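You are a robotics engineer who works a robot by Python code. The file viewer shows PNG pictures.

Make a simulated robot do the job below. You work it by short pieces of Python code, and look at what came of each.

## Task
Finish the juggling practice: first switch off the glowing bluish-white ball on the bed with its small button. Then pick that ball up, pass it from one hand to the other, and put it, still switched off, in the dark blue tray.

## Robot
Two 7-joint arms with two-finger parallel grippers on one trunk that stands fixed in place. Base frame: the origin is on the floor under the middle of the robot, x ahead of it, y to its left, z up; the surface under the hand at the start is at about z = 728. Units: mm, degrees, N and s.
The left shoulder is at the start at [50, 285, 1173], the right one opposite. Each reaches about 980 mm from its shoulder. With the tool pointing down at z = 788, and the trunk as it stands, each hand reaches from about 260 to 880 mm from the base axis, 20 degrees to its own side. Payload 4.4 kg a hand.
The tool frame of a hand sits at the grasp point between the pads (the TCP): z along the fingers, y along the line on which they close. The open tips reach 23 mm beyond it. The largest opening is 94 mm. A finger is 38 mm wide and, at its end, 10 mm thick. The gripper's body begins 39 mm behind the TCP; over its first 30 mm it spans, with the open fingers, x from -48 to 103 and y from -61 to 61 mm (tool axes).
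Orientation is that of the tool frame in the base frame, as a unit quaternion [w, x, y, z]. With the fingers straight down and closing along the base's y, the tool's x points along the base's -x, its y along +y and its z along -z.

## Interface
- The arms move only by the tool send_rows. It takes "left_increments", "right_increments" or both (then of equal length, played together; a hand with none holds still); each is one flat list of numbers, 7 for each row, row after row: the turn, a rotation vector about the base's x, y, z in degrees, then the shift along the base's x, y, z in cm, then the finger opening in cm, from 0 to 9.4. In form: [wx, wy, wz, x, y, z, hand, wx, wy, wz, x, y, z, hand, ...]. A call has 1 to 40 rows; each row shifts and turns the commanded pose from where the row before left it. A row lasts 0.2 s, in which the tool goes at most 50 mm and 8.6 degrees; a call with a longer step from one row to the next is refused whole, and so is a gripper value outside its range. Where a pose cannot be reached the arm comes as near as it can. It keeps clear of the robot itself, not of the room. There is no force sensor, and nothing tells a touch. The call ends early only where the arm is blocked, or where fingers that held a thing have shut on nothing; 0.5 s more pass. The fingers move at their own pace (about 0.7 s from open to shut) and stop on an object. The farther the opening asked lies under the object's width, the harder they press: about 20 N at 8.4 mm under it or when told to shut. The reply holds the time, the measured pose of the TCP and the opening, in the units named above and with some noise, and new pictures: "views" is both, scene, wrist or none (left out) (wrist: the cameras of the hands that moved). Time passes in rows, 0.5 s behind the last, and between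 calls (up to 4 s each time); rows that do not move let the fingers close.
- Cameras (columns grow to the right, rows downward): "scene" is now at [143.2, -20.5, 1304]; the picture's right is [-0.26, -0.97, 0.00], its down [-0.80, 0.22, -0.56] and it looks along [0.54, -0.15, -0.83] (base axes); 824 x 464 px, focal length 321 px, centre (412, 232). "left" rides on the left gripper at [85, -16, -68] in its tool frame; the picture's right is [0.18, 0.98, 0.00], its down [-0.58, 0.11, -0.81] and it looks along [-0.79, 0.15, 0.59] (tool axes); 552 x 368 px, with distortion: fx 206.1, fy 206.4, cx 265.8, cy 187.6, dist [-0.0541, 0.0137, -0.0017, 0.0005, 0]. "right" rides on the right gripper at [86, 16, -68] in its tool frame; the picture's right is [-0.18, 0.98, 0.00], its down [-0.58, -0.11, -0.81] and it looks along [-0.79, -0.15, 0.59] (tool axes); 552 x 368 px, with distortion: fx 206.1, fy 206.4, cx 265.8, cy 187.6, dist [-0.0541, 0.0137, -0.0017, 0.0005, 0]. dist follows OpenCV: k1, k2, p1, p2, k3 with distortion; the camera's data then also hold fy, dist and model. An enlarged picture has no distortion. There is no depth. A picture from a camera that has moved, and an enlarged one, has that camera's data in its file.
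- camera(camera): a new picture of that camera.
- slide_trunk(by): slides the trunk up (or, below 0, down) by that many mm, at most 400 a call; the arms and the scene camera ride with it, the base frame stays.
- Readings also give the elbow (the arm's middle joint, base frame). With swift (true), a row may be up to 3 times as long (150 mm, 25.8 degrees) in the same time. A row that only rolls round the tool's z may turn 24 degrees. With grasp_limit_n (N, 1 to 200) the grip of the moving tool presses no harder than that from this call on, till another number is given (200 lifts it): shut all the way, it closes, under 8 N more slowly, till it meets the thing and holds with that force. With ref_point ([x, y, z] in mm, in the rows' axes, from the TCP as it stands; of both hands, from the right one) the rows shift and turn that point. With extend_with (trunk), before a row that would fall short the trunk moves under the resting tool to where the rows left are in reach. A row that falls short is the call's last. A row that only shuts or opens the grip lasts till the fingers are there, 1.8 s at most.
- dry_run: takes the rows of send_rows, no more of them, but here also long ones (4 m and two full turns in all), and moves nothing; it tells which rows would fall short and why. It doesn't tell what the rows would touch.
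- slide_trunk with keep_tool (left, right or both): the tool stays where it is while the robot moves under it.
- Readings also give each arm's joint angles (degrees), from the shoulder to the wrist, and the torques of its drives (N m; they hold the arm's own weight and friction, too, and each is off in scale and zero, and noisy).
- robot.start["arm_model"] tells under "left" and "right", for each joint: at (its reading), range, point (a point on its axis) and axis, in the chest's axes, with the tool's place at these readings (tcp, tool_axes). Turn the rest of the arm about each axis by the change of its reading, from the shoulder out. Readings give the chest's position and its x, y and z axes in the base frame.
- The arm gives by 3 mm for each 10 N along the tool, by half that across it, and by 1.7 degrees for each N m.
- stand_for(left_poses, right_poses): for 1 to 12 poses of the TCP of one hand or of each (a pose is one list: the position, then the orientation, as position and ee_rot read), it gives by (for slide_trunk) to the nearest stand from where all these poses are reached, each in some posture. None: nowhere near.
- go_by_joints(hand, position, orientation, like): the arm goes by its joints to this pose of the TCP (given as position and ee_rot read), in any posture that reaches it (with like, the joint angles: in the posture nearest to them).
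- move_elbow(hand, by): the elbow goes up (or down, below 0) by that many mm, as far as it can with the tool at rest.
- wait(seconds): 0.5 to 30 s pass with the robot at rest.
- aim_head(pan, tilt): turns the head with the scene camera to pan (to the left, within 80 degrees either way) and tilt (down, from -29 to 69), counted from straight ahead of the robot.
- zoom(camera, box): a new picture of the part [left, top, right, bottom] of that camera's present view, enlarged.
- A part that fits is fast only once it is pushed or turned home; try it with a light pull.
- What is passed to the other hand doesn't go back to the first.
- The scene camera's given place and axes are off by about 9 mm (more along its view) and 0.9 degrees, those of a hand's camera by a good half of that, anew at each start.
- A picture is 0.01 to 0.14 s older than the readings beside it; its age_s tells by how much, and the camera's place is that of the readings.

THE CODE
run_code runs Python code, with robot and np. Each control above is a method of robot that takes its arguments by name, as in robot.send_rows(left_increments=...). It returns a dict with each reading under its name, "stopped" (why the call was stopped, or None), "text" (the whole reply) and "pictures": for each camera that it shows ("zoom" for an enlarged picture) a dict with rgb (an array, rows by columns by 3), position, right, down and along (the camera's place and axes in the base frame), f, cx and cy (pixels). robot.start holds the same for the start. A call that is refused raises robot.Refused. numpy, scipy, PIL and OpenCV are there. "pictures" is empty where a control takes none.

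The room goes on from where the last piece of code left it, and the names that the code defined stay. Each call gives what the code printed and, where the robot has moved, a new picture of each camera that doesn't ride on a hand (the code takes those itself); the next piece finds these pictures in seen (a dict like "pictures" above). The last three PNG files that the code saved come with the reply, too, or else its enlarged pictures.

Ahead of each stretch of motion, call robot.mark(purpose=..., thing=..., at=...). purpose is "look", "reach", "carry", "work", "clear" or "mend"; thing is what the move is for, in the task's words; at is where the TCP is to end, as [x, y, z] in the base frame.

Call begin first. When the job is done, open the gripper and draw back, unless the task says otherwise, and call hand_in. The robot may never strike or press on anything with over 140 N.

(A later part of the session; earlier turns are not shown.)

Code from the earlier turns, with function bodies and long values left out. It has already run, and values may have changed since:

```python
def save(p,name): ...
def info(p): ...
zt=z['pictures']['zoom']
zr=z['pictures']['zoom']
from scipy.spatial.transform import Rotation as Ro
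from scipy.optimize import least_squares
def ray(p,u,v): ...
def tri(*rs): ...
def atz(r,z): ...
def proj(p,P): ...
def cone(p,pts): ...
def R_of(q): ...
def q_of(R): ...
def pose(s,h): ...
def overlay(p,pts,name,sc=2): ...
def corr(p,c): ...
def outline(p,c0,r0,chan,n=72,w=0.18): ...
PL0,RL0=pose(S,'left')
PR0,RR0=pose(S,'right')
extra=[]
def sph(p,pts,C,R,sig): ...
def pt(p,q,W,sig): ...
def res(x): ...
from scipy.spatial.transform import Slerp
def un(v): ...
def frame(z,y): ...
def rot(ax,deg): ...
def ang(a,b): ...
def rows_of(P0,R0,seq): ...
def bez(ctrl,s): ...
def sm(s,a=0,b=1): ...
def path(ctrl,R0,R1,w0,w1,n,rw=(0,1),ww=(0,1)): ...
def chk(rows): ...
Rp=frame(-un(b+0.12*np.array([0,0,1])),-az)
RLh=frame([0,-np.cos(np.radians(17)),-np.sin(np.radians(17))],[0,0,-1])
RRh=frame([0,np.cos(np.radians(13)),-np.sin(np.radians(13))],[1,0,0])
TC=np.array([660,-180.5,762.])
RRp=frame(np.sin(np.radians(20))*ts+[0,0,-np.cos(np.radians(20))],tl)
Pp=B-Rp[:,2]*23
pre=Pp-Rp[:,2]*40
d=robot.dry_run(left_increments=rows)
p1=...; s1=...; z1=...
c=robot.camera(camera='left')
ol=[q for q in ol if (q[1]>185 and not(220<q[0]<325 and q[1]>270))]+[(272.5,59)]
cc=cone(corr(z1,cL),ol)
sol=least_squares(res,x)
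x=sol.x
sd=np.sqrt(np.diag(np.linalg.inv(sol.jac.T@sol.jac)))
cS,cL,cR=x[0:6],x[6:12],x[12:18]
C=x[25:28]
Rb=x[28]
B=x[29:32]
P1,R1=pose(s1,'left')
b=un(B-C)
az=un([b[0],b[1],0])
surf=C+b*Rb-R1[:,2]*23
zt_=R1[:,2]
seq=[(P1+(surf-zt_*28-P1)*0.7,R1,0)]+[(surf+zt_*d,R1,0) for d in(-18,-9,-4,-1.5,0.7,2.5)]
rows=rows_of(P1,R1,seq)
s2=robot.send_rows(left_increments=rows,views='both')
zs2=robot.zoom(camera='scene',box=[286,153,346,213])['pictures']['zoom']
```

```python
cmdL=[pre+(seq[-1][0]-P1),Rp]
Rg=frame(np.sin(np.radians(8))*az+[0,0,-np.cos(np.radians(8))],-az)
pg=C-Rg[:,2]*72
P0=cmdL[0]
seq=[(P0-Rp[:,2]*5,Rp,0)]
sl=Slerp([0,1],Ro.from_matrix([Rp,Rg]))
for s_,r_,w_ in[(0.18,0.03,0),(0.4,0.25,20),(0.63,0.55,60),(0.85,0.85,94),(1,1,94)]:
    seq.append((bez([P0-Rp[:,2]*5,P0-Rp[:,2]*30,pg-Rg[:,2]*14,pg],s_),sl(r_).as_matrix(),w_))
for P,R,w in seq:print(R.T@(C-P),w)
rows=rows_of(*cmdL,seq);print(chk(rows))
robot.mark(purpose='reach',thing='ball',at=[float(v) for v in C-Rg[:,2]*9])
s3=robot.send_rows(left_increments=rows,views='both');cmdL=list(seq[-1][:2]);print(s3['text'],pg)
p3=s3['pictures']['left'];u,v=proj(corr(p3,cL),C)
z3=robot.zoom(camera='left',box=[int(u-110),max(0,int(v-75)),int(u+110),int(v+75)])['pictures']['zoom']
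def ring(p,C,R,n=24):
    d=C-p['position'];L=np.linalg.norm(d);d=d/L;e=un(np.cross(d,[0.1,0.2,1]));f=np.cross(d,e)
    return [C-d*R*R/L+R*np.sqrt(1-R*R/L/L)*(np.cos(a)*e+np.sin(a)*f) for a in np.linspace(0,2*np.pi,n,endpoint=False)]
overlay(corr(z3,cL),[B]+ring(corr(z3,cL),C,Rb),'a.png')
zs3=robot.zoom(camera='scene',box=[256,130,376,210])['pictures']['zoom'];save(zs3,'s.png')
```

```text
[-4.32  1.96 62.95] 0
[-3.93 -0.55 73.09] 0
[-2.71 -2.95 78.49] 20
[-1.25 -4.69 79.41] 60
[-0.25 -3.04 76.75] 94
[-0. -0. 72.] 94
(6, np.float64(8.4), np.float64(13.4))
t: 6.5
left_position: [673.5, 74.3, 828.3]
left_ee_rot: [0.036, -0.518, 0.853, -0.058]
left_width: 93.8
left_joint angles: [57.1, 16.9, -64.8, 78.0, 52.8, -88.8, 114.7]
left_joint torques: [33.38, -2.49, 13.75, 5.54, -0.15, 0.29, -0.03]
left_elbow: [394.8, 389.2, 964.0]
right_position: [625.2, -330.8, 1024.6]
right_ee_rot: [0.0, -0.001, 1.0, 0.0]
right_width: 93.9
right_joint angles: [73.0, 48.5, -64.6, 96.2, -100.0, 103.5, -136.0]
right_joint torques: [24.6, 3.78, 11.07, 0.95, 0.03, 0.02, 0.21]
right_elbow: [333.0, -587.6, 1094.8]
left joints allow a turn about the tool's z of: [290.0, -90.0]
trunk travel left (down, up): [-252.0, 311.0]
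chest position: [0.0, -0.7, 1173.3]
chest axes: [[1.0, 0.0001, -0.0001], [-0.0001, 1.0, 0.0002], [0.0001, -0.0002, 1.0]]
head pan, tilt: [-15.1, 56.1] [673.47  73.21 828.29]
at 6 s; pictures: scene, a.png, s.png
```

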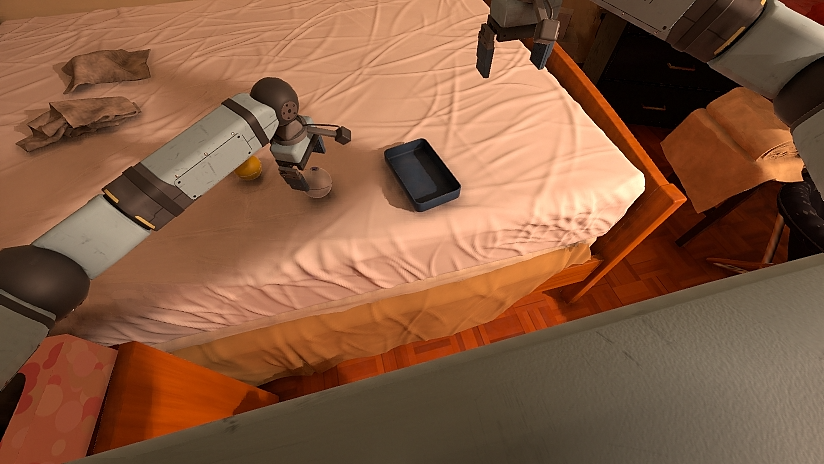

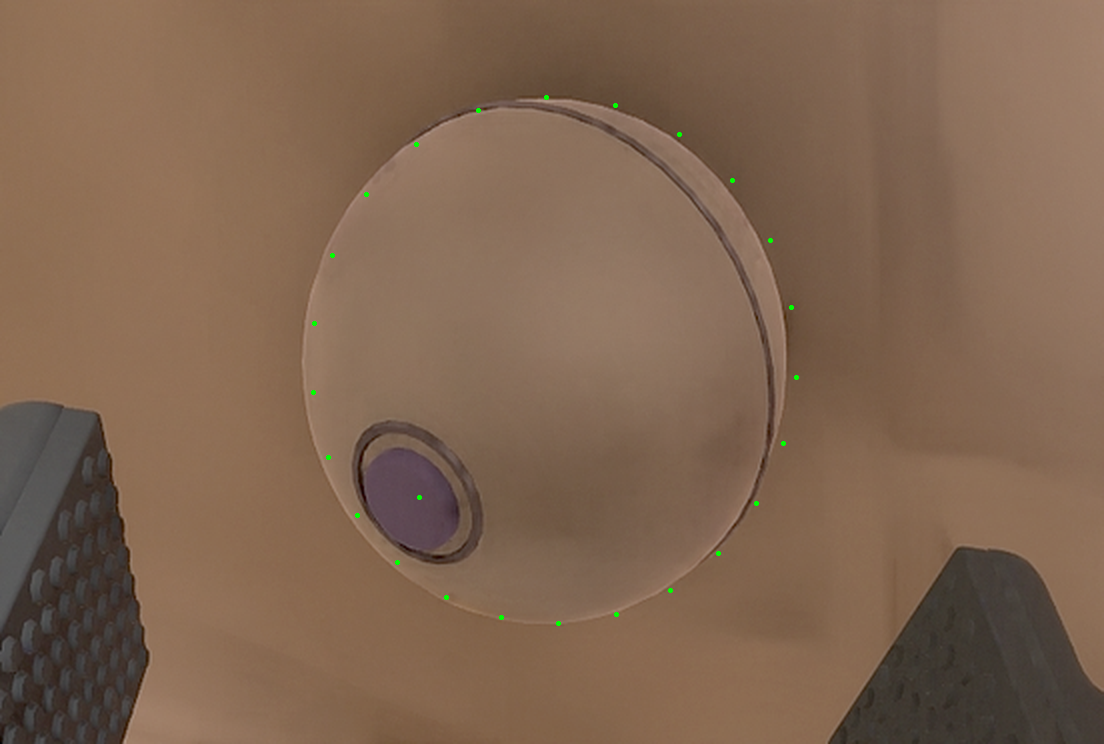

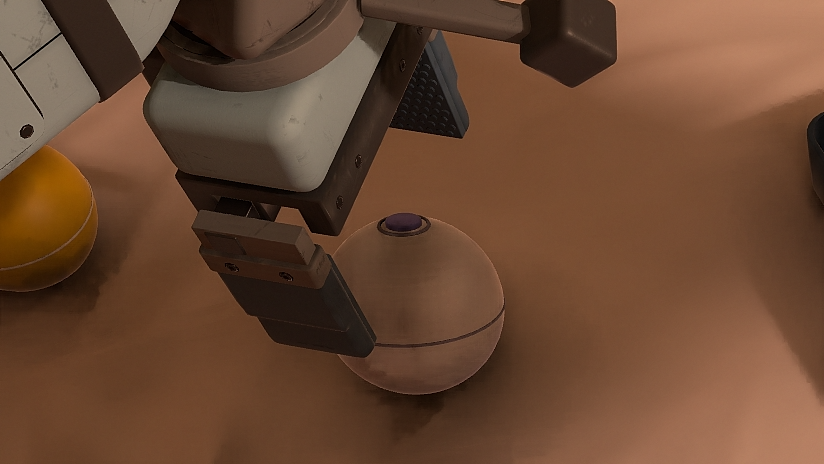

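```python
def ballfit(p,pts):
    cc=cone(p,pts);return cc[0][0]+cc[0][1]*Rb/np.sin(cc[1]),cc[2]
C3,e=ballfit(corr(z3,cL),[(u/2,v/2) for u,v in[(303,360),(787,360),(546,98),(546,624),(416,142),(670,587),(446,601),(360,192),(752,497)]])
P3,R3=pose(s3,'left');print(C3,e,R3.T@(C3-P3))
g=cmdL[0]+(C3-Rg[:,2]*9-P3)
seq=path([cmdL[0],g],Rg,Rg,94,94,5)+[(g,Rg,0)]
rows=rows_of(*cmdL,seq);rows[-7:-1]=[0.]*6;print(chk(rows))
robot.mark(purpose='reach',thing='ball',at=[float(v) for v in g])
s4=robot.send_rows(left_increments=rows,views='both',grasp_limit_n=15);cmdL=[g,Rg];print(s4['text'],g)
p4=s4['pictures']['left'];overlay(corr(p4,cL),ring(corr(p4,cL),C3,Rb),'a.png')
zs4=robot.zoom(camera='scene',box=[256,130,376,210])['pictures']['zoom'];save(zs4,'s.png')
```

```text
[683.68  68.52 756.99] 0.03223065081382006 [ 0.53 -1.88 72.24]
(6, np.float64(0.0), np.float64(18.7))
t: 9.0
left_position: [681.7, 69.4, 765.6]
left_ee_rot: [0.038, -0.518, 0.852, -0.059]
left_width: 71.3
left_joint angles: [54.5, 14.6, -66.8, 71.0, 50.5, -82.2, 112.3]
left_joint torques: [33.83, -2.59, 13.28, 4.61, -0.2, 0.41, -0.09]
left_elbow: [389.7, 372.7, 941.0]
right_position: [625.1, -330.8, 1024.7]
right_ee_rot: [0.0, -0.001, 1.0, 0.0]
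right_width: 93.9
right_joint angles: [73.1, 48.5, -64.6, 96.2, -100.0, 103.5, -136.0]
right_joint torques: [25.56, 3.54, 9.84, 0.52, 0.13, 0.01, 0.1]
right_elbow: [333.0, -587.6, 1094.8]
left joints allow a turn about the tool's z of: [290.0, -90.0]
trunk travel left (down, up): [-252.0, 311.0]
chest position: [0.2, -0.9, 1172.1]
chest axes: [[1.0, 0.0, 0.0], [0.0, 1.0, 0.0], [0.0, 0.0, 1.0]]
head pan, tilt: [-15.1, 56.1] [682.54  68.   765.89]
at 9 s; pictures: scene, a.png, s.png
```

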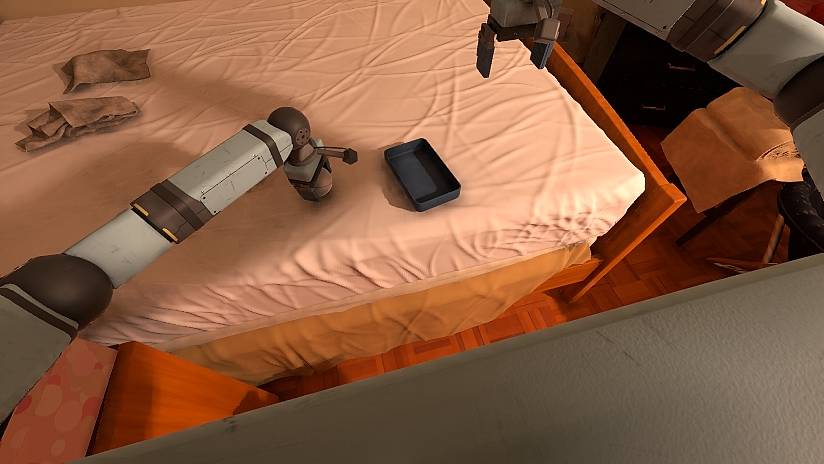

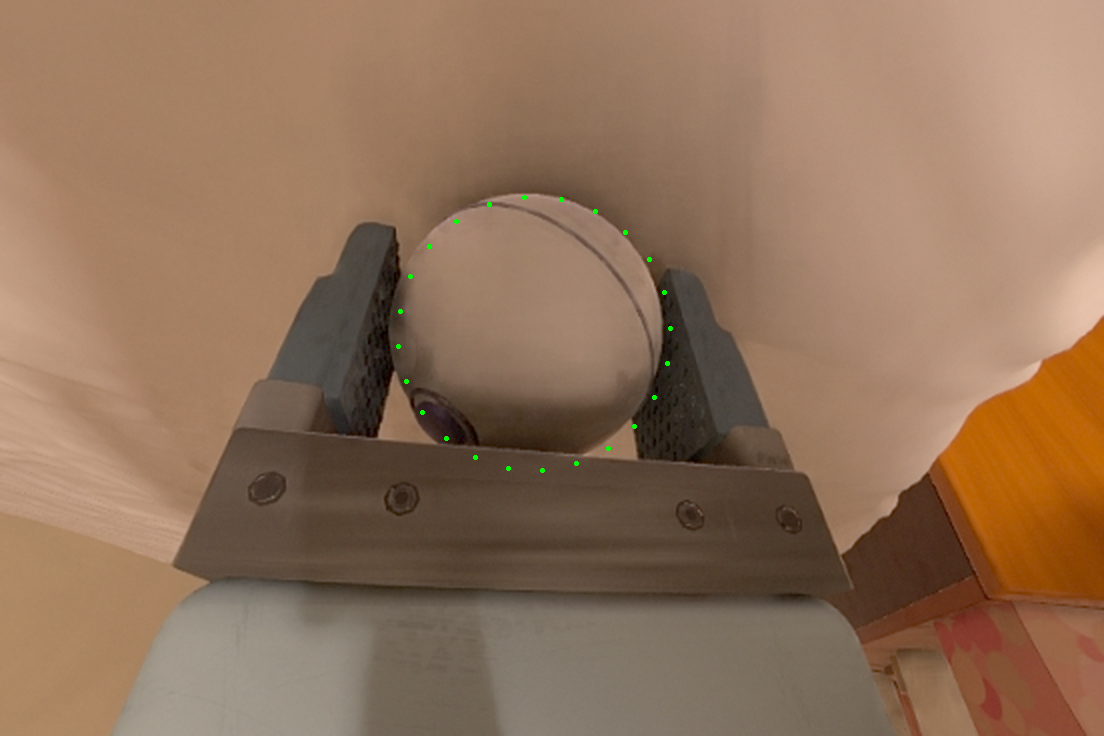

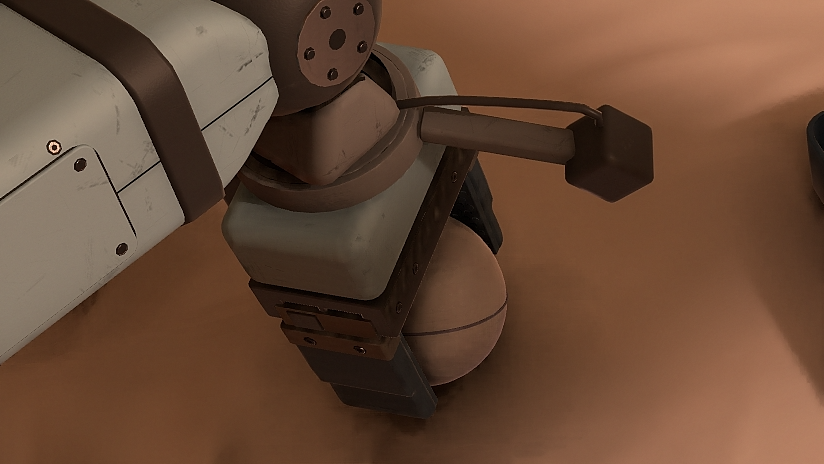

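```python
H=np.array([610,-30,920.])
hL=H-RLh[:,2]*9;preR=H-RRh[:,2]*85
n=22
seqL=path([g,g+[0,0,110],hL],Rg,RLh,0,0,n,rw=(0.12,1))
seqR=path([PR0,preR-RRh[:,2]*70,preR],RR0,RRh,94,94,n,rw=(0,0.97))
rl=rows_of(*cmdL,seqL);rr=rows_of(PR0,RR0,seqR);print(chk(rl),chk(rr))
def cloud(w,side):
    def box(xs,ys,zs):
        return np.array(np.meshgrid(*[np.linspace(a,b,max(2,int((b-a)/5)+1)) for a,b in(xs,ys,zs)])).reshape(3,-1).T
    h=w/2
    return np.vstack([box((-19,19),(h,h+10),(0,23)),box((-19,19),(-h-10,-h),(0,23)),box((-20,20),(h,h+15),(-50,0)),box((-20,20),(-h-15,-h),(-50,0)),box((-48,48),(-61,61),(-140,-39)),box((66,105),(side*16-22,side*16+22),(-100,-52))])
from scipy.spatial import cKDTree
def gap(PL,RL,wl,PR,RR,wr):
    return cKDTree(cloud(wl,-1)@RL.T+PL).query(cloud(wr,1)@RR.T+PR)[0].min()
print([round(gap(a[0],a[1],72,c_[0],c_[1],94)) for a,c_ in list(zip(seqL,seqR))[::3]],[round((cloud(72,-1)@a[1].T+a[0])[:,2].min()) for a in seqL[::3]])
for wl,wr in[(72,94),(72,72),(94,72)]:print(wl,wr,gap(hL,RLh,wl,H-RRh[:,2]*9,RRh,wr))
print(robot.dry_run(left_increments=rl,right_increments=rr)['text'])
br=RRh.T@RLh@Rg.T@b;print(br,RRp@br)
```

```text
(22, np.float64(6.8), np.float64(13.4)) (22, np.float64(7.9), np.float64(17.3))
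[269, 237, 188, 148, 123, 74, 45, 41] [738, 755, 779, 805, 829, 850, 866, 872]
72 94 12.944497653426719
72 72 12.944497653426719
94 72 7.517903321488387
every row is in reach
[0.87 0.   0.49] [-0.18  0.97 -0.17]
at 9 s; pictures: scene
```

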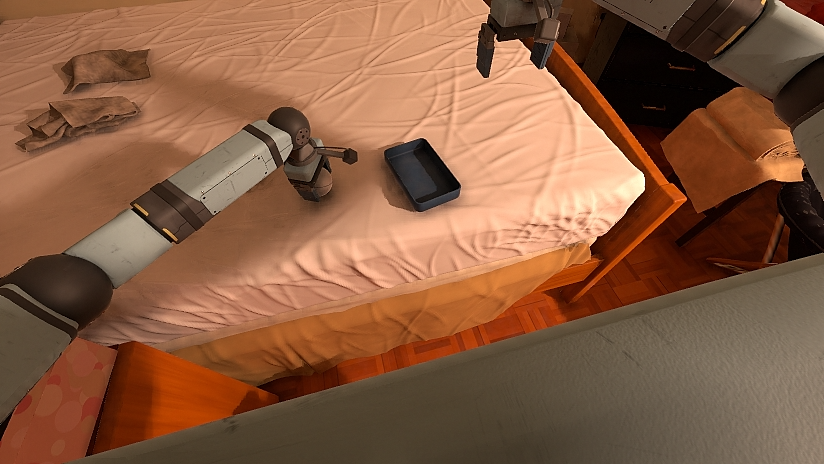

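```python
RLh=frame([0,-np.cos(np.radians(14)),-np.sin(np.radians(14))],[0,0,-1])
RRh=frame([0,np.cos(np.radians(11)),-np.sin(np.radians(11))],[1,0,0])
hL=H-RLh[:,2]*9;preR=H-RRh[:,2]*85
seqL=path([g,g+[0,0,110],hL],Rg,RLh,0,0,n,rw=(0.12,1))
seqR=path([PR0,preR-RRh[:,2]*70,preR],RR0,RRh,94,94,n,rw=(0,0.97))
rl=rows_of(*cmdL,seqL);rr=rows_of(PR0,RR0,seqR);print(chk(rl),chk(rr))
d=robot.dry_run(left_increments=rl+[0.]*7,right_increments=rr+rows_of(preR,RRh,[(H-RRh[:,2]*9,RRh,94)]));print(d['text'])
if d['text'].startswith('every row'):
    robot.mark(purpose='carry',thing='ball',at=[float(v) for v in hL])
    s5=robot.send_rows(left_increments=rl,right_increments=rr,views='both');print(s5['text'],hL,preR)
    cmdL=[hL,RLh];cmdR=[preR,RRh]
    P5,R5=pose(s5,'left');C5=P5+R5[:,2]*9
    p=corr(s5['pictures']['left'],cL);overlay(p,ring(p,C5,Rb),'a.png')
    p=corr(s5['pictures']['right'],cR);overlay(p,ring(p,C5,Rb),'b.png')
    u,v=proj(corr(s5['pictures']['scene'],cS),C5)
    zs5=robot.zoom(camera='scene',box=[int(u-90),int(v-65),int(u+130),int(v+65)])['pictures']['zoom'];p=corr(zs5,cS);overlay(p,ring(p,C5,Rb),'s.png',1)
```

```text
(22, np.float64(7.0), np.float64(13.3)) (22, np.float64(8.0), np.float64(17.3))
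every row is in reach
t: 13.8
left_position: [609.5, -19.5, 922.2]
left_ee_rot: [-0.001, 0.0, 0.789, -0.614]
left_width: 71.3
left_joint angles: [39.6, 17.5, -45.0, 88.3, 99.0, -54.6, 31.2]
left_joint torques: [29.29, -1.71, 11.67, 7.28, 0.93, 0.8, 0.08]
left_elbow: [320.1, 398.7, 870.0]
right_position: [610.3, -113.0, 934.9]
right_ee_rot: [-0.451, 0.545, 0.546, 0.45]
right_width: 93.9
right_joint angles: [40.5, 34.0, -46.0, 92.1, -60.0, 55.1, -70.0]
right_joint torques: [24.23, 4.93, 7.97, 5.76, 0.84, -0.49, 0.03]
right_elbow: [292.5, -509.6, 911.5]
left joints allow a turn about the tool's z of: [200.0, -170.0]
right joints allow a turn about the tool's z of: [310.0, -110.0]
trunk travel left (down, up): [-252.0, 311.0]
chest position: [0.2, -0.8, 1172.6]
chest axes: [[1.0, 0.0, -0.0001], [0.0, 1.0, -0.0001], [0.0001, 0.0001, 1.0]]
head pan, tilt: [-15.1, 56.1] [610.   -21.27 922.18] [ 610.   -113.44  936.22]
at 14 s; pictures: scene, a.png, b.png, s.png
```

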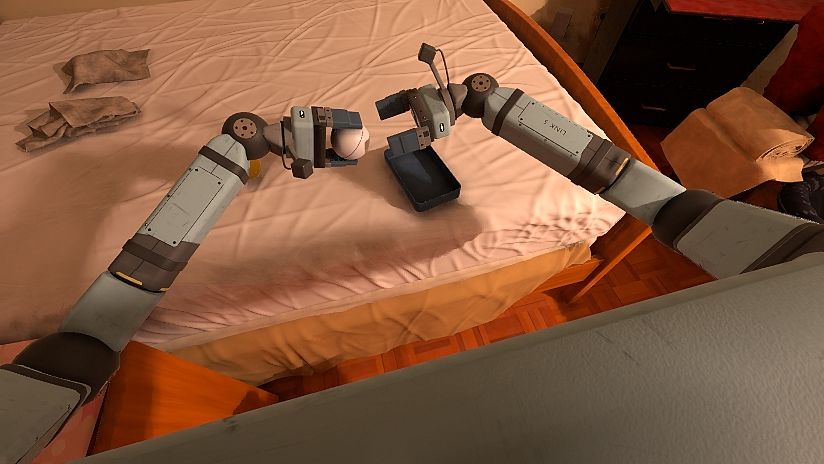

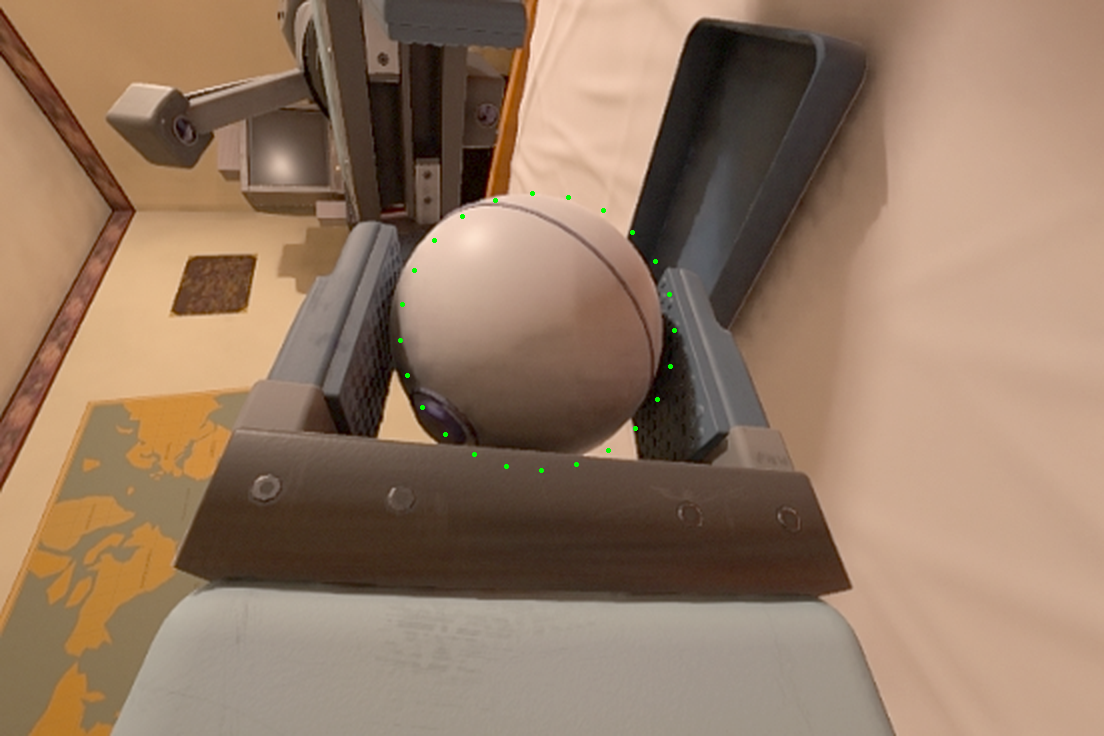

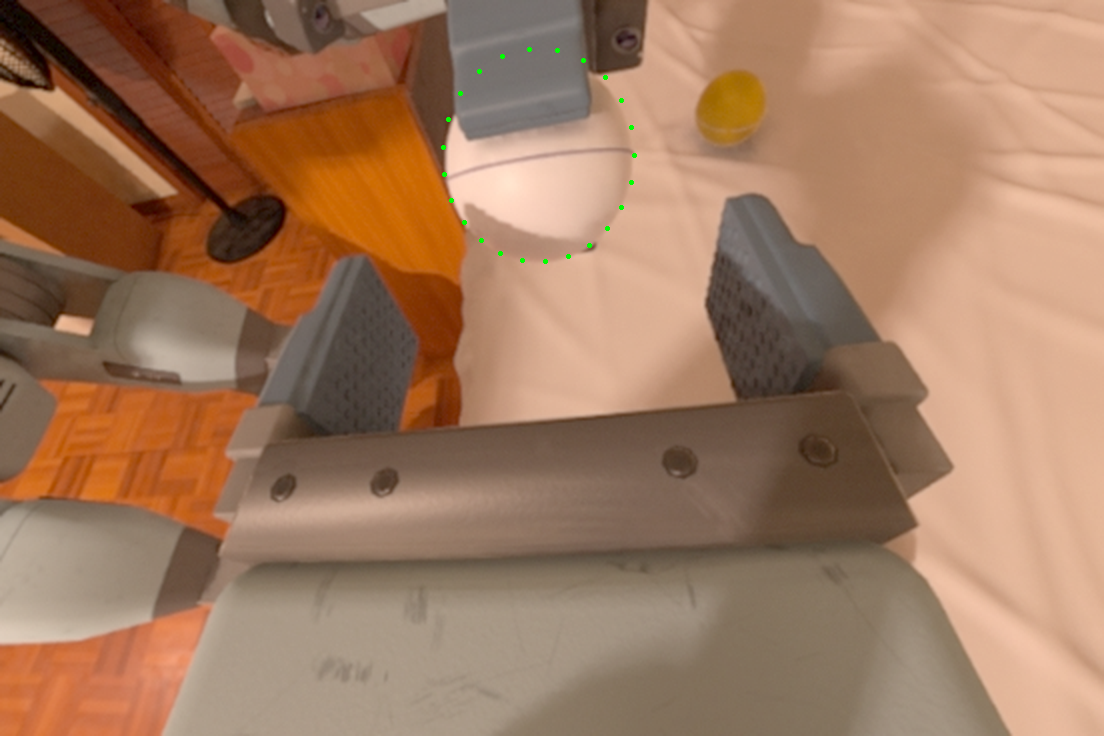

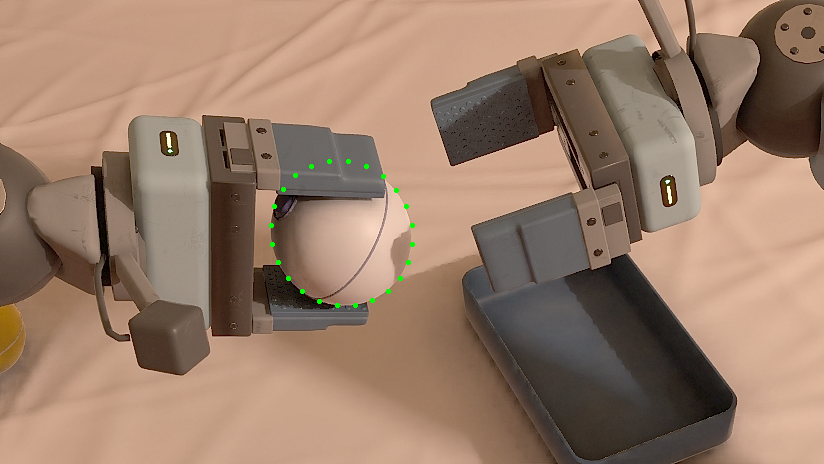

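```python
P5r,R5r=pose(s5,'right')
Cr,e=ballfit(corr(s5['pictures']['right'],cR),[(u/2,v/2) for u,v in[(446,150),(446,178),(465,224),(500,253),(545,262),(590,245),(622,205),(634,155),(622,102),(452,118)]])
print(C5,Cr,e,R5r.T@(C5-P5r),R5r.T@(Cr-P5r))
hR=preR+(C5+[0,0,1]-RRh[:,2]*9-P5r)
seq=path([preR,hR],RRh,RRh,94,94,6)
rr=rows_of(*cmdR,seq)+[0.]*7;print(chk(rr))
robot.mark(purpose='reach',thing='ball in the left hand',at=[float(v) for v in hR])
s6=robot.send_rows(right_increments=rr,views='both',grasp_limit_n=15);cmdR=[hR,RRh];print(s6['text'],hR)
p=corr(s6['pictures']['right'],cR);overlay(p,ring(p,C5,Rb),'b.png')
save(robot.camera(camera='left')['pictures']['left'],'l.png')
save(robot.zoom(camera='scene',box=[280,100,430,190])['pictures']['zoom'],'s.png')
```

```text
[609.49 -28.22 919.99] [609.46 -27.02 918.26] 0.08925350209761145 [ 1.38 -0.64 86.07] [-0.08 -0.67 87.58]
(7, np.float64(0.0), np.float64(18.5))
t: 16.5
left_position: [609.9, -19.3, 921.9]
left_ee_rot: [0.0, -0.001, 0.79, -0.614]
left_width: 71.3
left_joint angles: [39.7, 17.5, -45.0, 88.3, 98.9, -54.6, 31.2]
left_joint torques: [29.21, -2.01, 11.07, 8.63, 1.09, 0.68, 0.09]
left_elbow: [317.8, 397.4, 871.1]
right_position: [609.9, -38.7, 923.1]
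right_ee_rot: [-0.451, 0.544, 0.546, 0.45]
right_width: 71.4
right_joint angles: [42.2, 27.1, -50.4, 90.1, -65.1, 50.1, -67.4]
right_joint torques: [23.6, 1.48, 8.17, 6.06, 0.6, -0.62, 0.1]
right_elbow: [315.0, -465.0, 900.9]
right joints allow a turn about the tool's z of: [320.0, -110.0]
trunk travel left (down, up): [-252.0, 311.0]
chest position: [0.3, -0.9, 1172.6]
chest axes: [[1.0, 0.0, -0.0001], [0.0, 1.0, 0.0], [0.0001, 0.0, 1.0]]
head pan, tilt: [-15.1, 56.1] [609.19 -37.5  924.03]
at 17 s; pictures: scene, b.png, l.png, s.png
```

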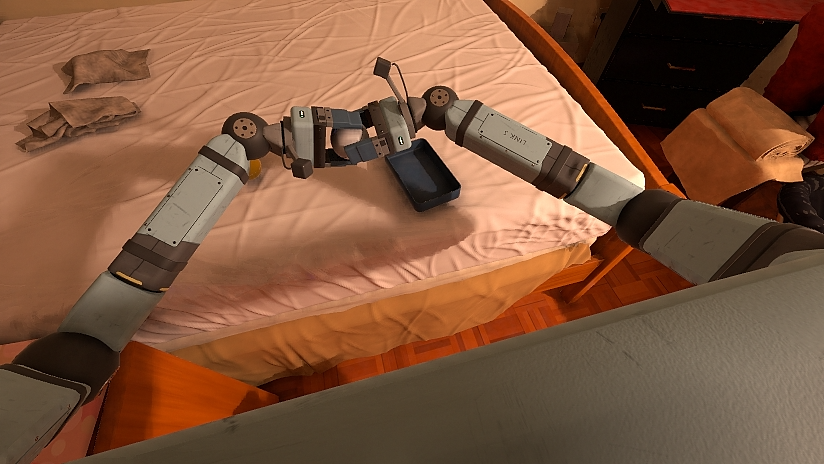

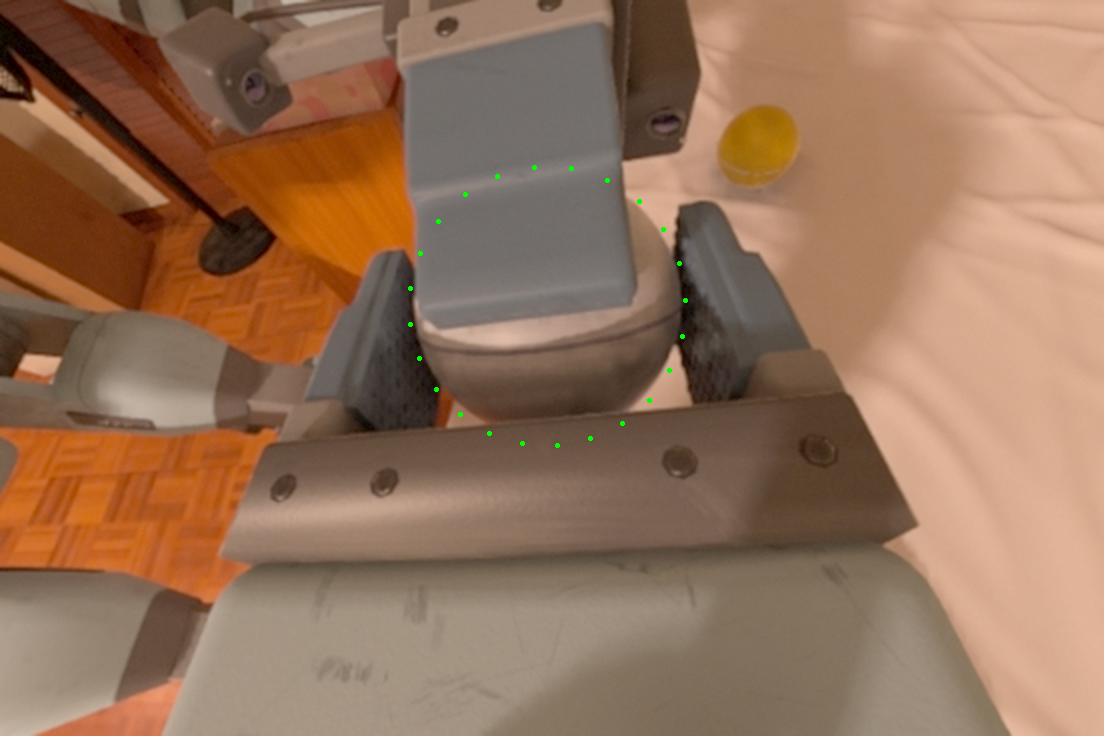

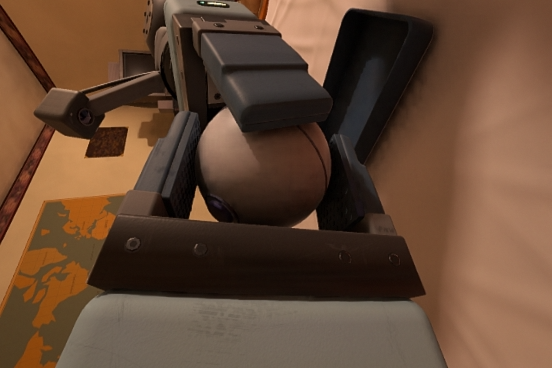

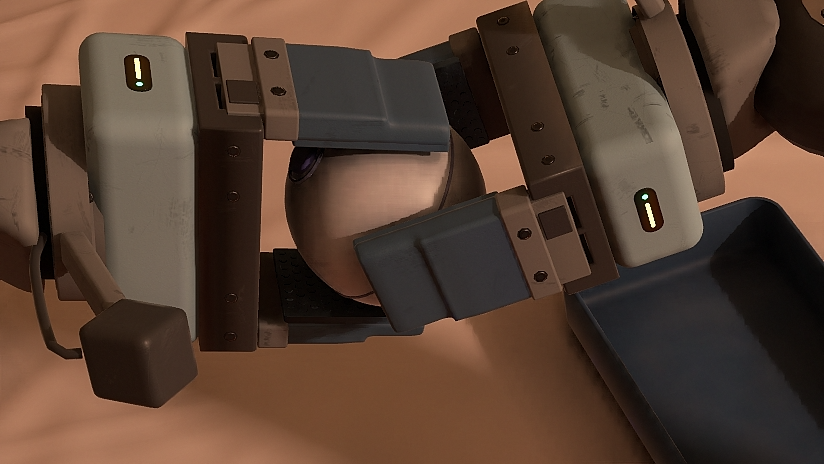

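```python
ztl=robot.zoom(camera='left',box=[270,0,500,160])['pictures']['zoom']
back=hL-RLh[:,2]*130
seq=[(hL,RLh,94)]+path([hL,back],RLh,RLh,94,94,6)
rl=rows_of(*cmdL,seq);rl[:6]=[0.]*6
robot.mark(purpose='clear',thing='ball, now in the right hand',at=[float(v) for v in back])
s7=robot.send_rows(left_increments=rl,views='both');cmdL=[back,RLh];print(s7['text'])
def rrect(c,a,L,W,r,z,n=5):
    pts=[];e=np.array([np.cos(a),np.sin(a)]);f=np.array([-e[1],e[0]])
    for k,(sx,sy) in enumerate([(1,1),(-1,1),(-1,-1),(1,-1)]):
        for t in np.linspace(k*np.pi/2,(k+1)*np.pi/2,n):
            q=np.array(c[:2])+e*(sx*(L/2-r)+r*np.cos(t))+f*(sy*(W/2-r)+r*np.sin(t));pts.append([q[0],q[1],z])
    return np.array(pts)
tp=np.vstack([rrect(TC,np.radians(10.7),197,123,15,760),rrect(TC,np.radians(10.7),197,123,15,722)])
overlay(corr(ztl,cL),tp,'a.png')
overlay(corr(zt,cS),tp,'b.png',2)
P7,R7=pose(s7,'right');C7=P7+R7[:,2]*11
p7=s7['pictures']['left'];p=corr(p7,cL);overlay(p,list(tp)+ring(p,C7,Rb),'c.png')
```

```text
t: 18.8
left_position: [608.9, 107.3, 952.2]
left_ee_rot: [0.0, -0.001, 0.79, -0.614]
left_width: 93.8
left_joint angles: [37.6, 29.6, -37.7, 94.1, 108.2, -61.5, 28.9]
left_joint torques: [28.07, 5.5, 12.49, 5.97, 0.85, 0.72, 0.01]
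left_elbow: [287.5, 482.0, 889.2]
right_position: [610.0, -38.5, 922.8]
right_ee_rot: [-0.451, 0.544, 0.546, 0.45]
right_width: 71.4
right_joint angles: [42.2, 27.1, -50.4, 90.0, -65.1, 50.1, -67.4]
right_joint torques: [25.22, 2.37, 8.5, 6.85, 0.89, -0.74, 0.13]
right_elbow: [314.2, -461.5, 899.1]
left joints allow a turn about the tool's z of: [200.0, -170.0]
trunk travel left (down, up): [-252.0, 311.0]
chest position: [-0.6, 1.0, 1172.6]
chest axes: [[1.0, 0.0001, 0.0], [-0.0001, 1.0, 0.0001], [0.0, -0.0001, 1.0]]
head pan, tilt: [-15.1, 56.1]
at 19 s; pictures: scene, a.png, b.png, c.png
```

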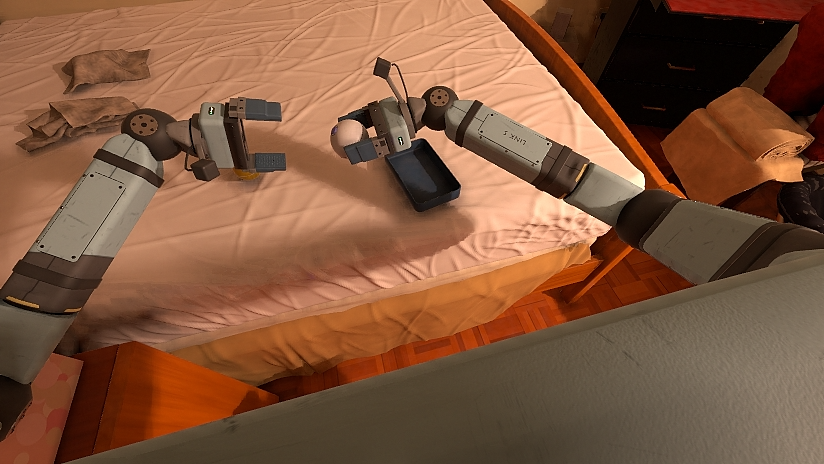

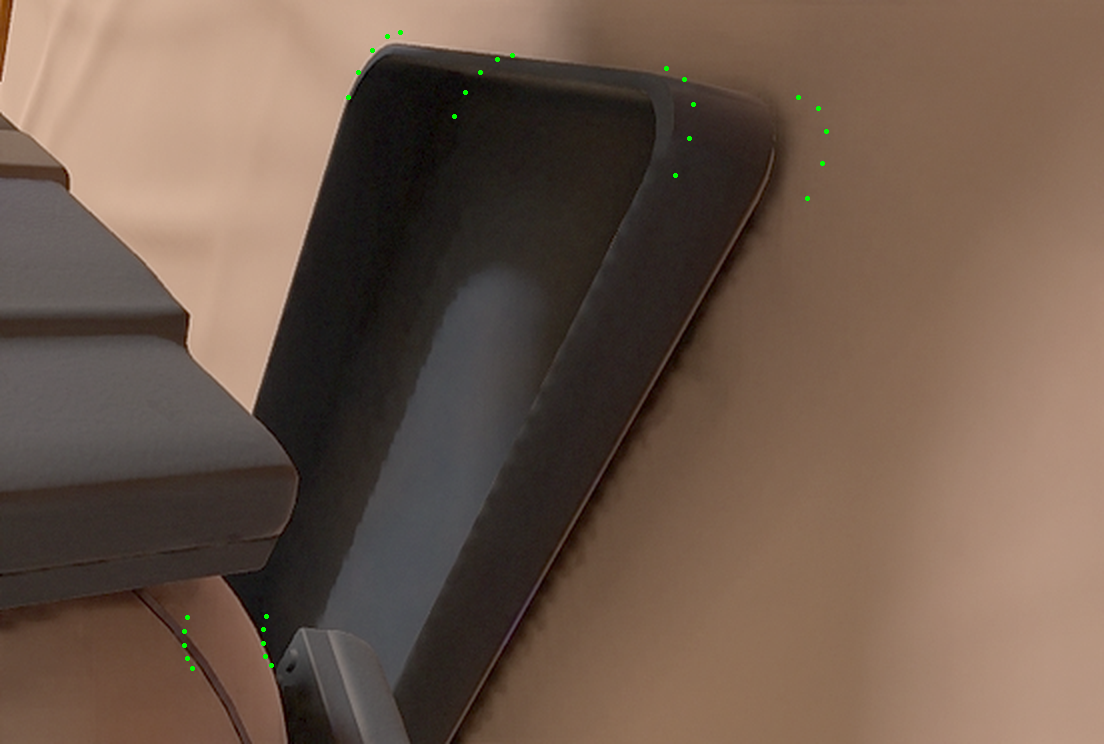

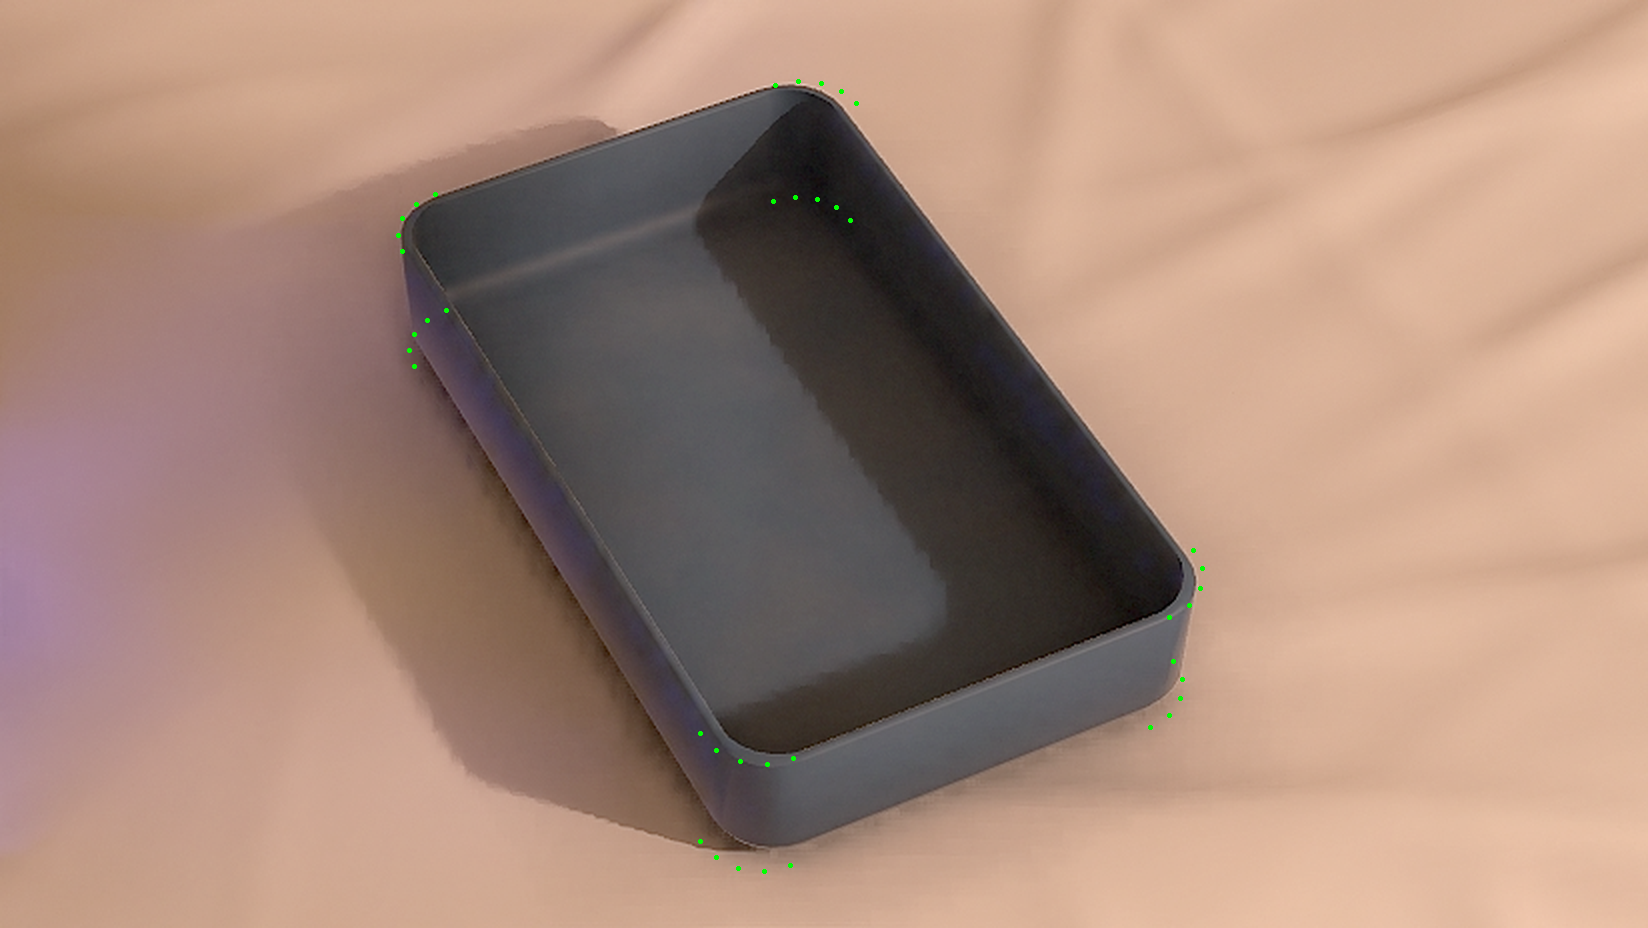

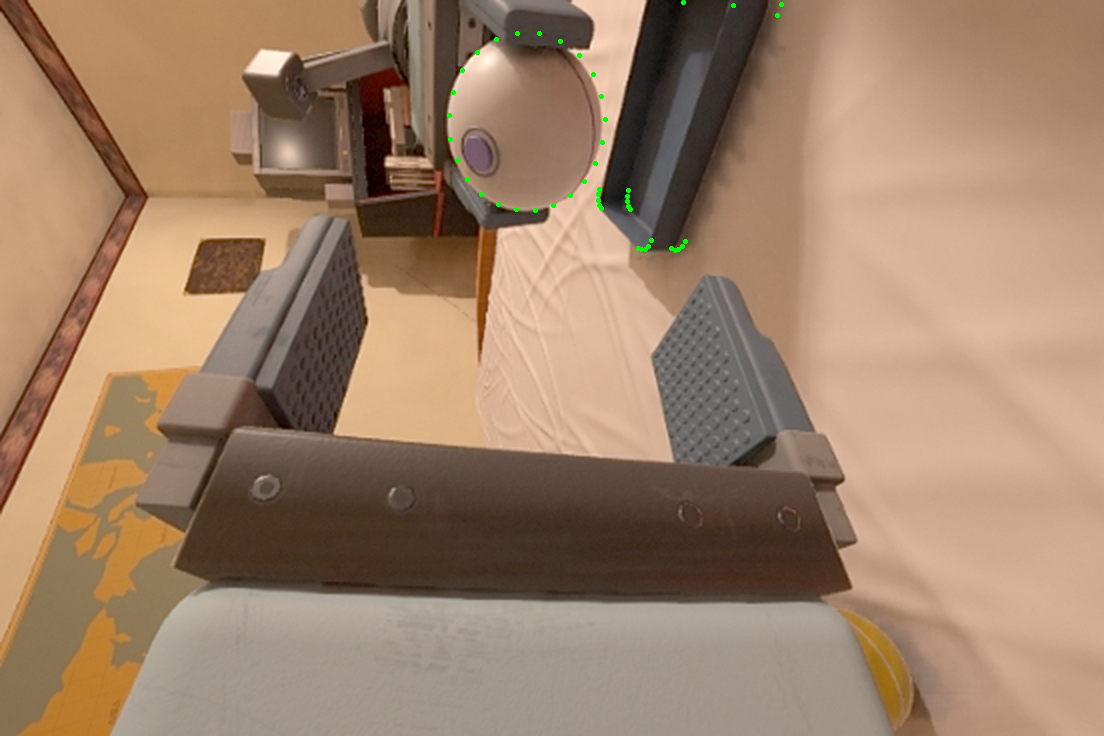

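```python
def sdf(P,c,a,L,W,r):
    q=np.array(P[:2])-c;q=np.abs([q@[np.cos(a),np.sin(a)],q@[-np.sin(a),np.cos(a)]])-[L/2-r,W/2-r]
    return np.linalg.norm(np.maximum(q,0))+min(max(q),0)-r
h2=lambda L:[(u/2,v/2) for u,v in L]
obs=[(corr(zt,cS),h2([(402,236),(415,208),(440,195),(600,141),(770,87),(805,87),(838,102),(1000,315),(1185,553),(1196,582),(1186,606),(1165,620),(980,690),(810,759),(775,766),(735,755)]),h2([(420,347),(570,590),(720,826),(772,847),(810,840),(980,772),(1155,704),(1175,686)])),
(corr(ztl,cL),h2([(253,413),(300,255),(349,97),(370,57),(397,43),(520,56),(645,71),(668,88),(674,120)]),h2([(776,140),(768,178),(660,375),(550,570),(450,740)])),
(corr(zr,cR),[(96,5),(108,150),(131,300),(146,314),(250,284),(335,256),(362,230),(388,110),(410,5)],[]),
(corr(p7,cL),h2([(643,3),(622,110),(603,203),(640,249)]),h2([(768,3),(720,140),(677,243)]))]
def rt(y):
    r=[]
    for p,rim,base in obs:
        r+=[sdf(atz(ray(p,*q),y[6]),y[:2],y[2],y[3],y[4],y[5]) for q in rim]
        r+=[sdf(atz(ray(p,*q),y[7]),y[:2],y[2],y[3]-2*y[8],y[4]-2*y[8],y[5]) for q in base]
    return r+[(y[8]-1)/2]
so=least_squares(rt,[660,-180,.187,197,120,15,760,725,1],loss='soft_l1');print(so.x,np.degrees(so.x[2]),so.fun,np.sqrt(np.diag(np.linalg.inv(so.jac.T@so.jac))))
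z7=robot.zoom(camera='right',box=[170,70,380,220])['pictures']['zoom'];p=corr(z7,cR);overlay(p,ring(p,C7,Rb),'a.png')
```

```text
[ 661.61 -181.77    0.21  198.56  120.42   17.59  758.28  728.86    0.02] 11.845556171987859 [ 0.74  1.15  0.25  0.06 -0.79 -0.74 -1.03 -2.72 -2.9  -0.93  0.19  0.47 -0.4   0.35  1.87  2.27 -0.28  0.97  1.8   1.27 -0.09 -0.13  0.6  -0.02
  1.11  1.46  1.24  1.78 -0.33 -0.66 -0.95 -0.84 -0.75 -0.9  -0.75 -0.36 -0.19 -1.36  0.59  2.5  -0.32 -0.    0.4   1.21 -0.15 -1.06 -0.62  4.12
 -4.23 -6.59 -0.05  0.06  3.04 -0.68 -0.49] [0.43 0.35 0.01 0.79 0.95 1.52 0.51 1.38 0.85]
at 19 s; pictures: a.png
```

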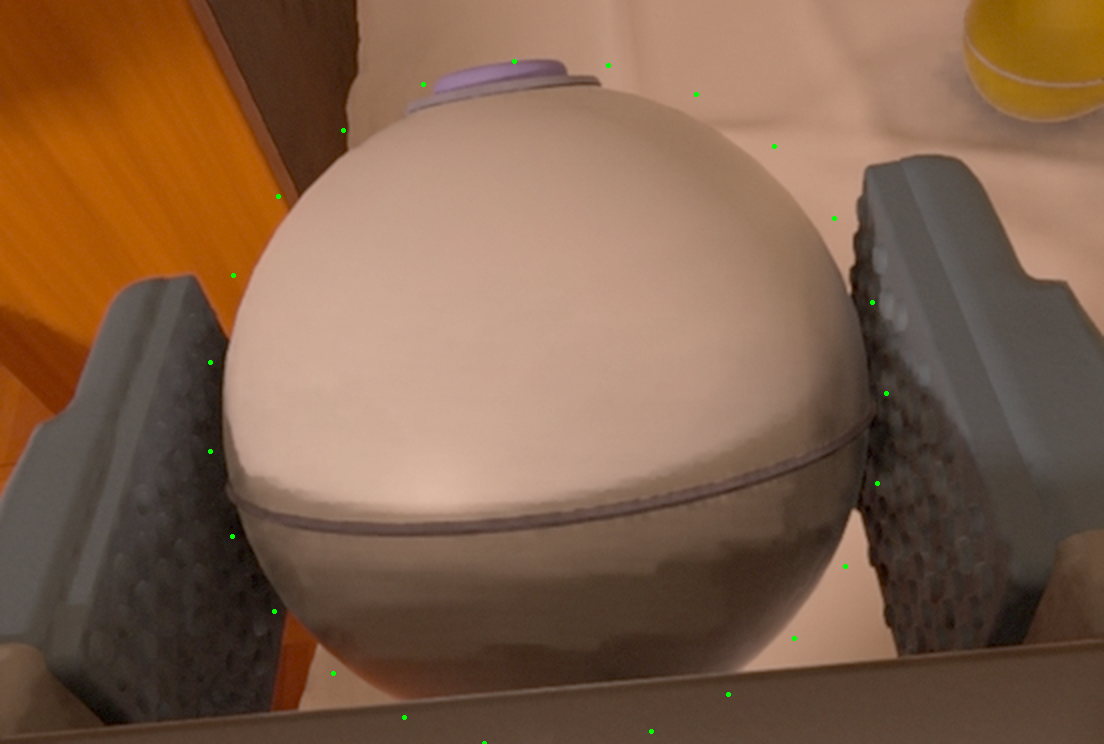

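```python
Cb,e=ballfit(corr(z7,cR),h2([(223,400),(240,300),(298,197),(380,127),(640,94),(720,134),(800,214),(852,305),(869,400),(860,505),(810,605),(760,657),(340,660),(285,603),(240,520)]))
cin=R7.T@(Cb-P7);print('ball in right',cin,e)
def atp(r,z,c,gx,gy):
    o,d=r;n_=np.array([-gx,-gy,1]);return o+d*((np.array([c[0],c[1],z])-o)@n_)/(d@n_)
def rt2(y):
    r=[]
    for k,(p,rim,base) in enumerate(obs):
        w=0.4 if k==3 else 1
        r+=[w*sdf(atp(ray(p,*q),y[6],y,y[9],y[10]),y[:2],y[2],y[3],y[4],y[5]) for q in rim]
        r+=[w*sdf(atp(ray(p,*q),y[7],y,y[9],y[10]),y[:2],y[2],y[3]-2*y[8],y[4]-2*y[8],y[5]) for q in base]
    return r+[(y[8]-1)/2]
so2=least_squares(rt2,np.r_[so.x,0,0],loss='soft_l1');print(so2.x,np.degrees(so2.x[[2,9,10]]),so2.cost)
a_=np.radians(11.5);tl=np.array([np.cos(a_),np.sin(a_),0]);ts=np.cross([0,0,1],tl)
RRp=frame(np.sin(np.radians(24))*ts+[0,0,-np.cos(np.radians(24))],tl)
cin[1]=0
Cp=np.array([661.,-182,766]);pl_=Cp-RRp@cin;ab=pl_+[0,0,22]
seq=path([hR,ab+[0,0,135],ab],RRh,RRp,0,0,15,rw=(0,0.85))
rr=rows_of(*cmdR,seq);print(chk(rr))
rim=rrect(Cp,a_,198,120,17,758,n=5);rim=np.vstack([np.linspace(rim[i],rim[(i+1)%len(rim)],20) for i in range(len(rim))])
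print([round(cKDTree(cloud(90,1)@R.T+P).query(rim)[0].min()) for P,R,w in seq+[(pl_,RRp,0)]],[round(np.linalg.norm(rim-(P+R@cin),axis=1).min()-36) for P,R,w in seq])
d=robot.dry_run(right_increments=rr+rows_of(ab,RRp,[(pl_,RRp,0)]));print(d['text'])
if d['text'].startswith('every row') and np.linalg.norm(cin-[0,0,11])<7:
    robot.mark(purpose='carry',thing='ball to the dark blue tray',at=[float(v) for v in pl_])
    s8=robot.send_rows(right_increments=rr,views='both');cmdR=[ab,RRp];print(s8['text'],ab)
    tp=np.vstack([rrect(so.x,so.x[2],*so.x[3:6],so.x[6]),rrect(so.x,so.x[2],*so.x[3:6],so.x[7])])
    P8,R8=pose(s8,'right');C8=P8+R8@cin;print(C8)
    p8=s8['pictures']['right'];p=corr(p8,cR);overlay(p,list(tp)+ring(p,C8,Rb),'a.png')
    zs8=robot.zoom(camera='scene',box=[350,130,500,220])['pictures']['zoom'];p=corr(zs8,cS);overlay(p,ring(p,C8,Rb),'s.png',1)
    save(robot.zoom(camera='left',box=[250,0,450,140])['pictures']['zoom'],'l.png')
```

```text
ball in right [-3.67 -0.58 14.15] 0.13002410753187024
[ 661.94 -181.52    0.2   199.92  119.97   17.01  758.15  729.47   -0.41   -0.01   -0.  ] [11.63 -0.48 -0.21] 23.127457177609926
(15, np.float64(6.6), np.float64(20.9))
[131, 132, 135, 137, 139, 128, 117, 108, 100, 86, 72, 61, 52, 48, 47, 37] [153, 147, 139, 130, 120, 110, 100, 89, 78, 66, 55, 45, 38, 33, 31]
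every row is in reach
t: 22.8
left_position: [609.1, 107.0, 952.2]
left_ee_rot: [0.0, -0.001, 0.79, -0.614]
left_width: 93.8
left_joint angles: [37.7, 29.5, -37.8, 94.1, 108.2, -61.5, 28.9]
left_joint torques: [27.96, 5.28, 12.47, 6.36, 0.85, 0.55, -0.03]
left_elbow: [290.5, 481.3, 890.0]
right_position: [659.8, -184.4, 800.7]
right_ee_rot: [-0.162, 0.619, 0.757, 0.132]
right_width: 71.4
right_joint angles: [59.5, 33.2, -72.3, 77.7, -93.0, 73.1, -64.0]
right_joint torques: [27.85, 4.06, 9.99, 4.06, 0.44, -0.37, 0.09]
right_elbow: [366.6, -498.2, 994.4]
right joints allow a turn about the tool's z of: [230.0, -100.0]
trunk travel left (down, up): [-252.0, 311.0]
chest position: [-0.5, 0.9, 1172.6]
chest axes: [[1.0, 0.0, -0.0002], [0.0, 1.0, 0.0001], [0.0002, -0.0001, 1.0]]
head pan, tilt: [-15.1, 56.1] [ 661.48 -184.35  802.42]
[ 659.31 -182.02  786.29]
at 23 s; pictures: scene, a.png, s.png, l.png
```

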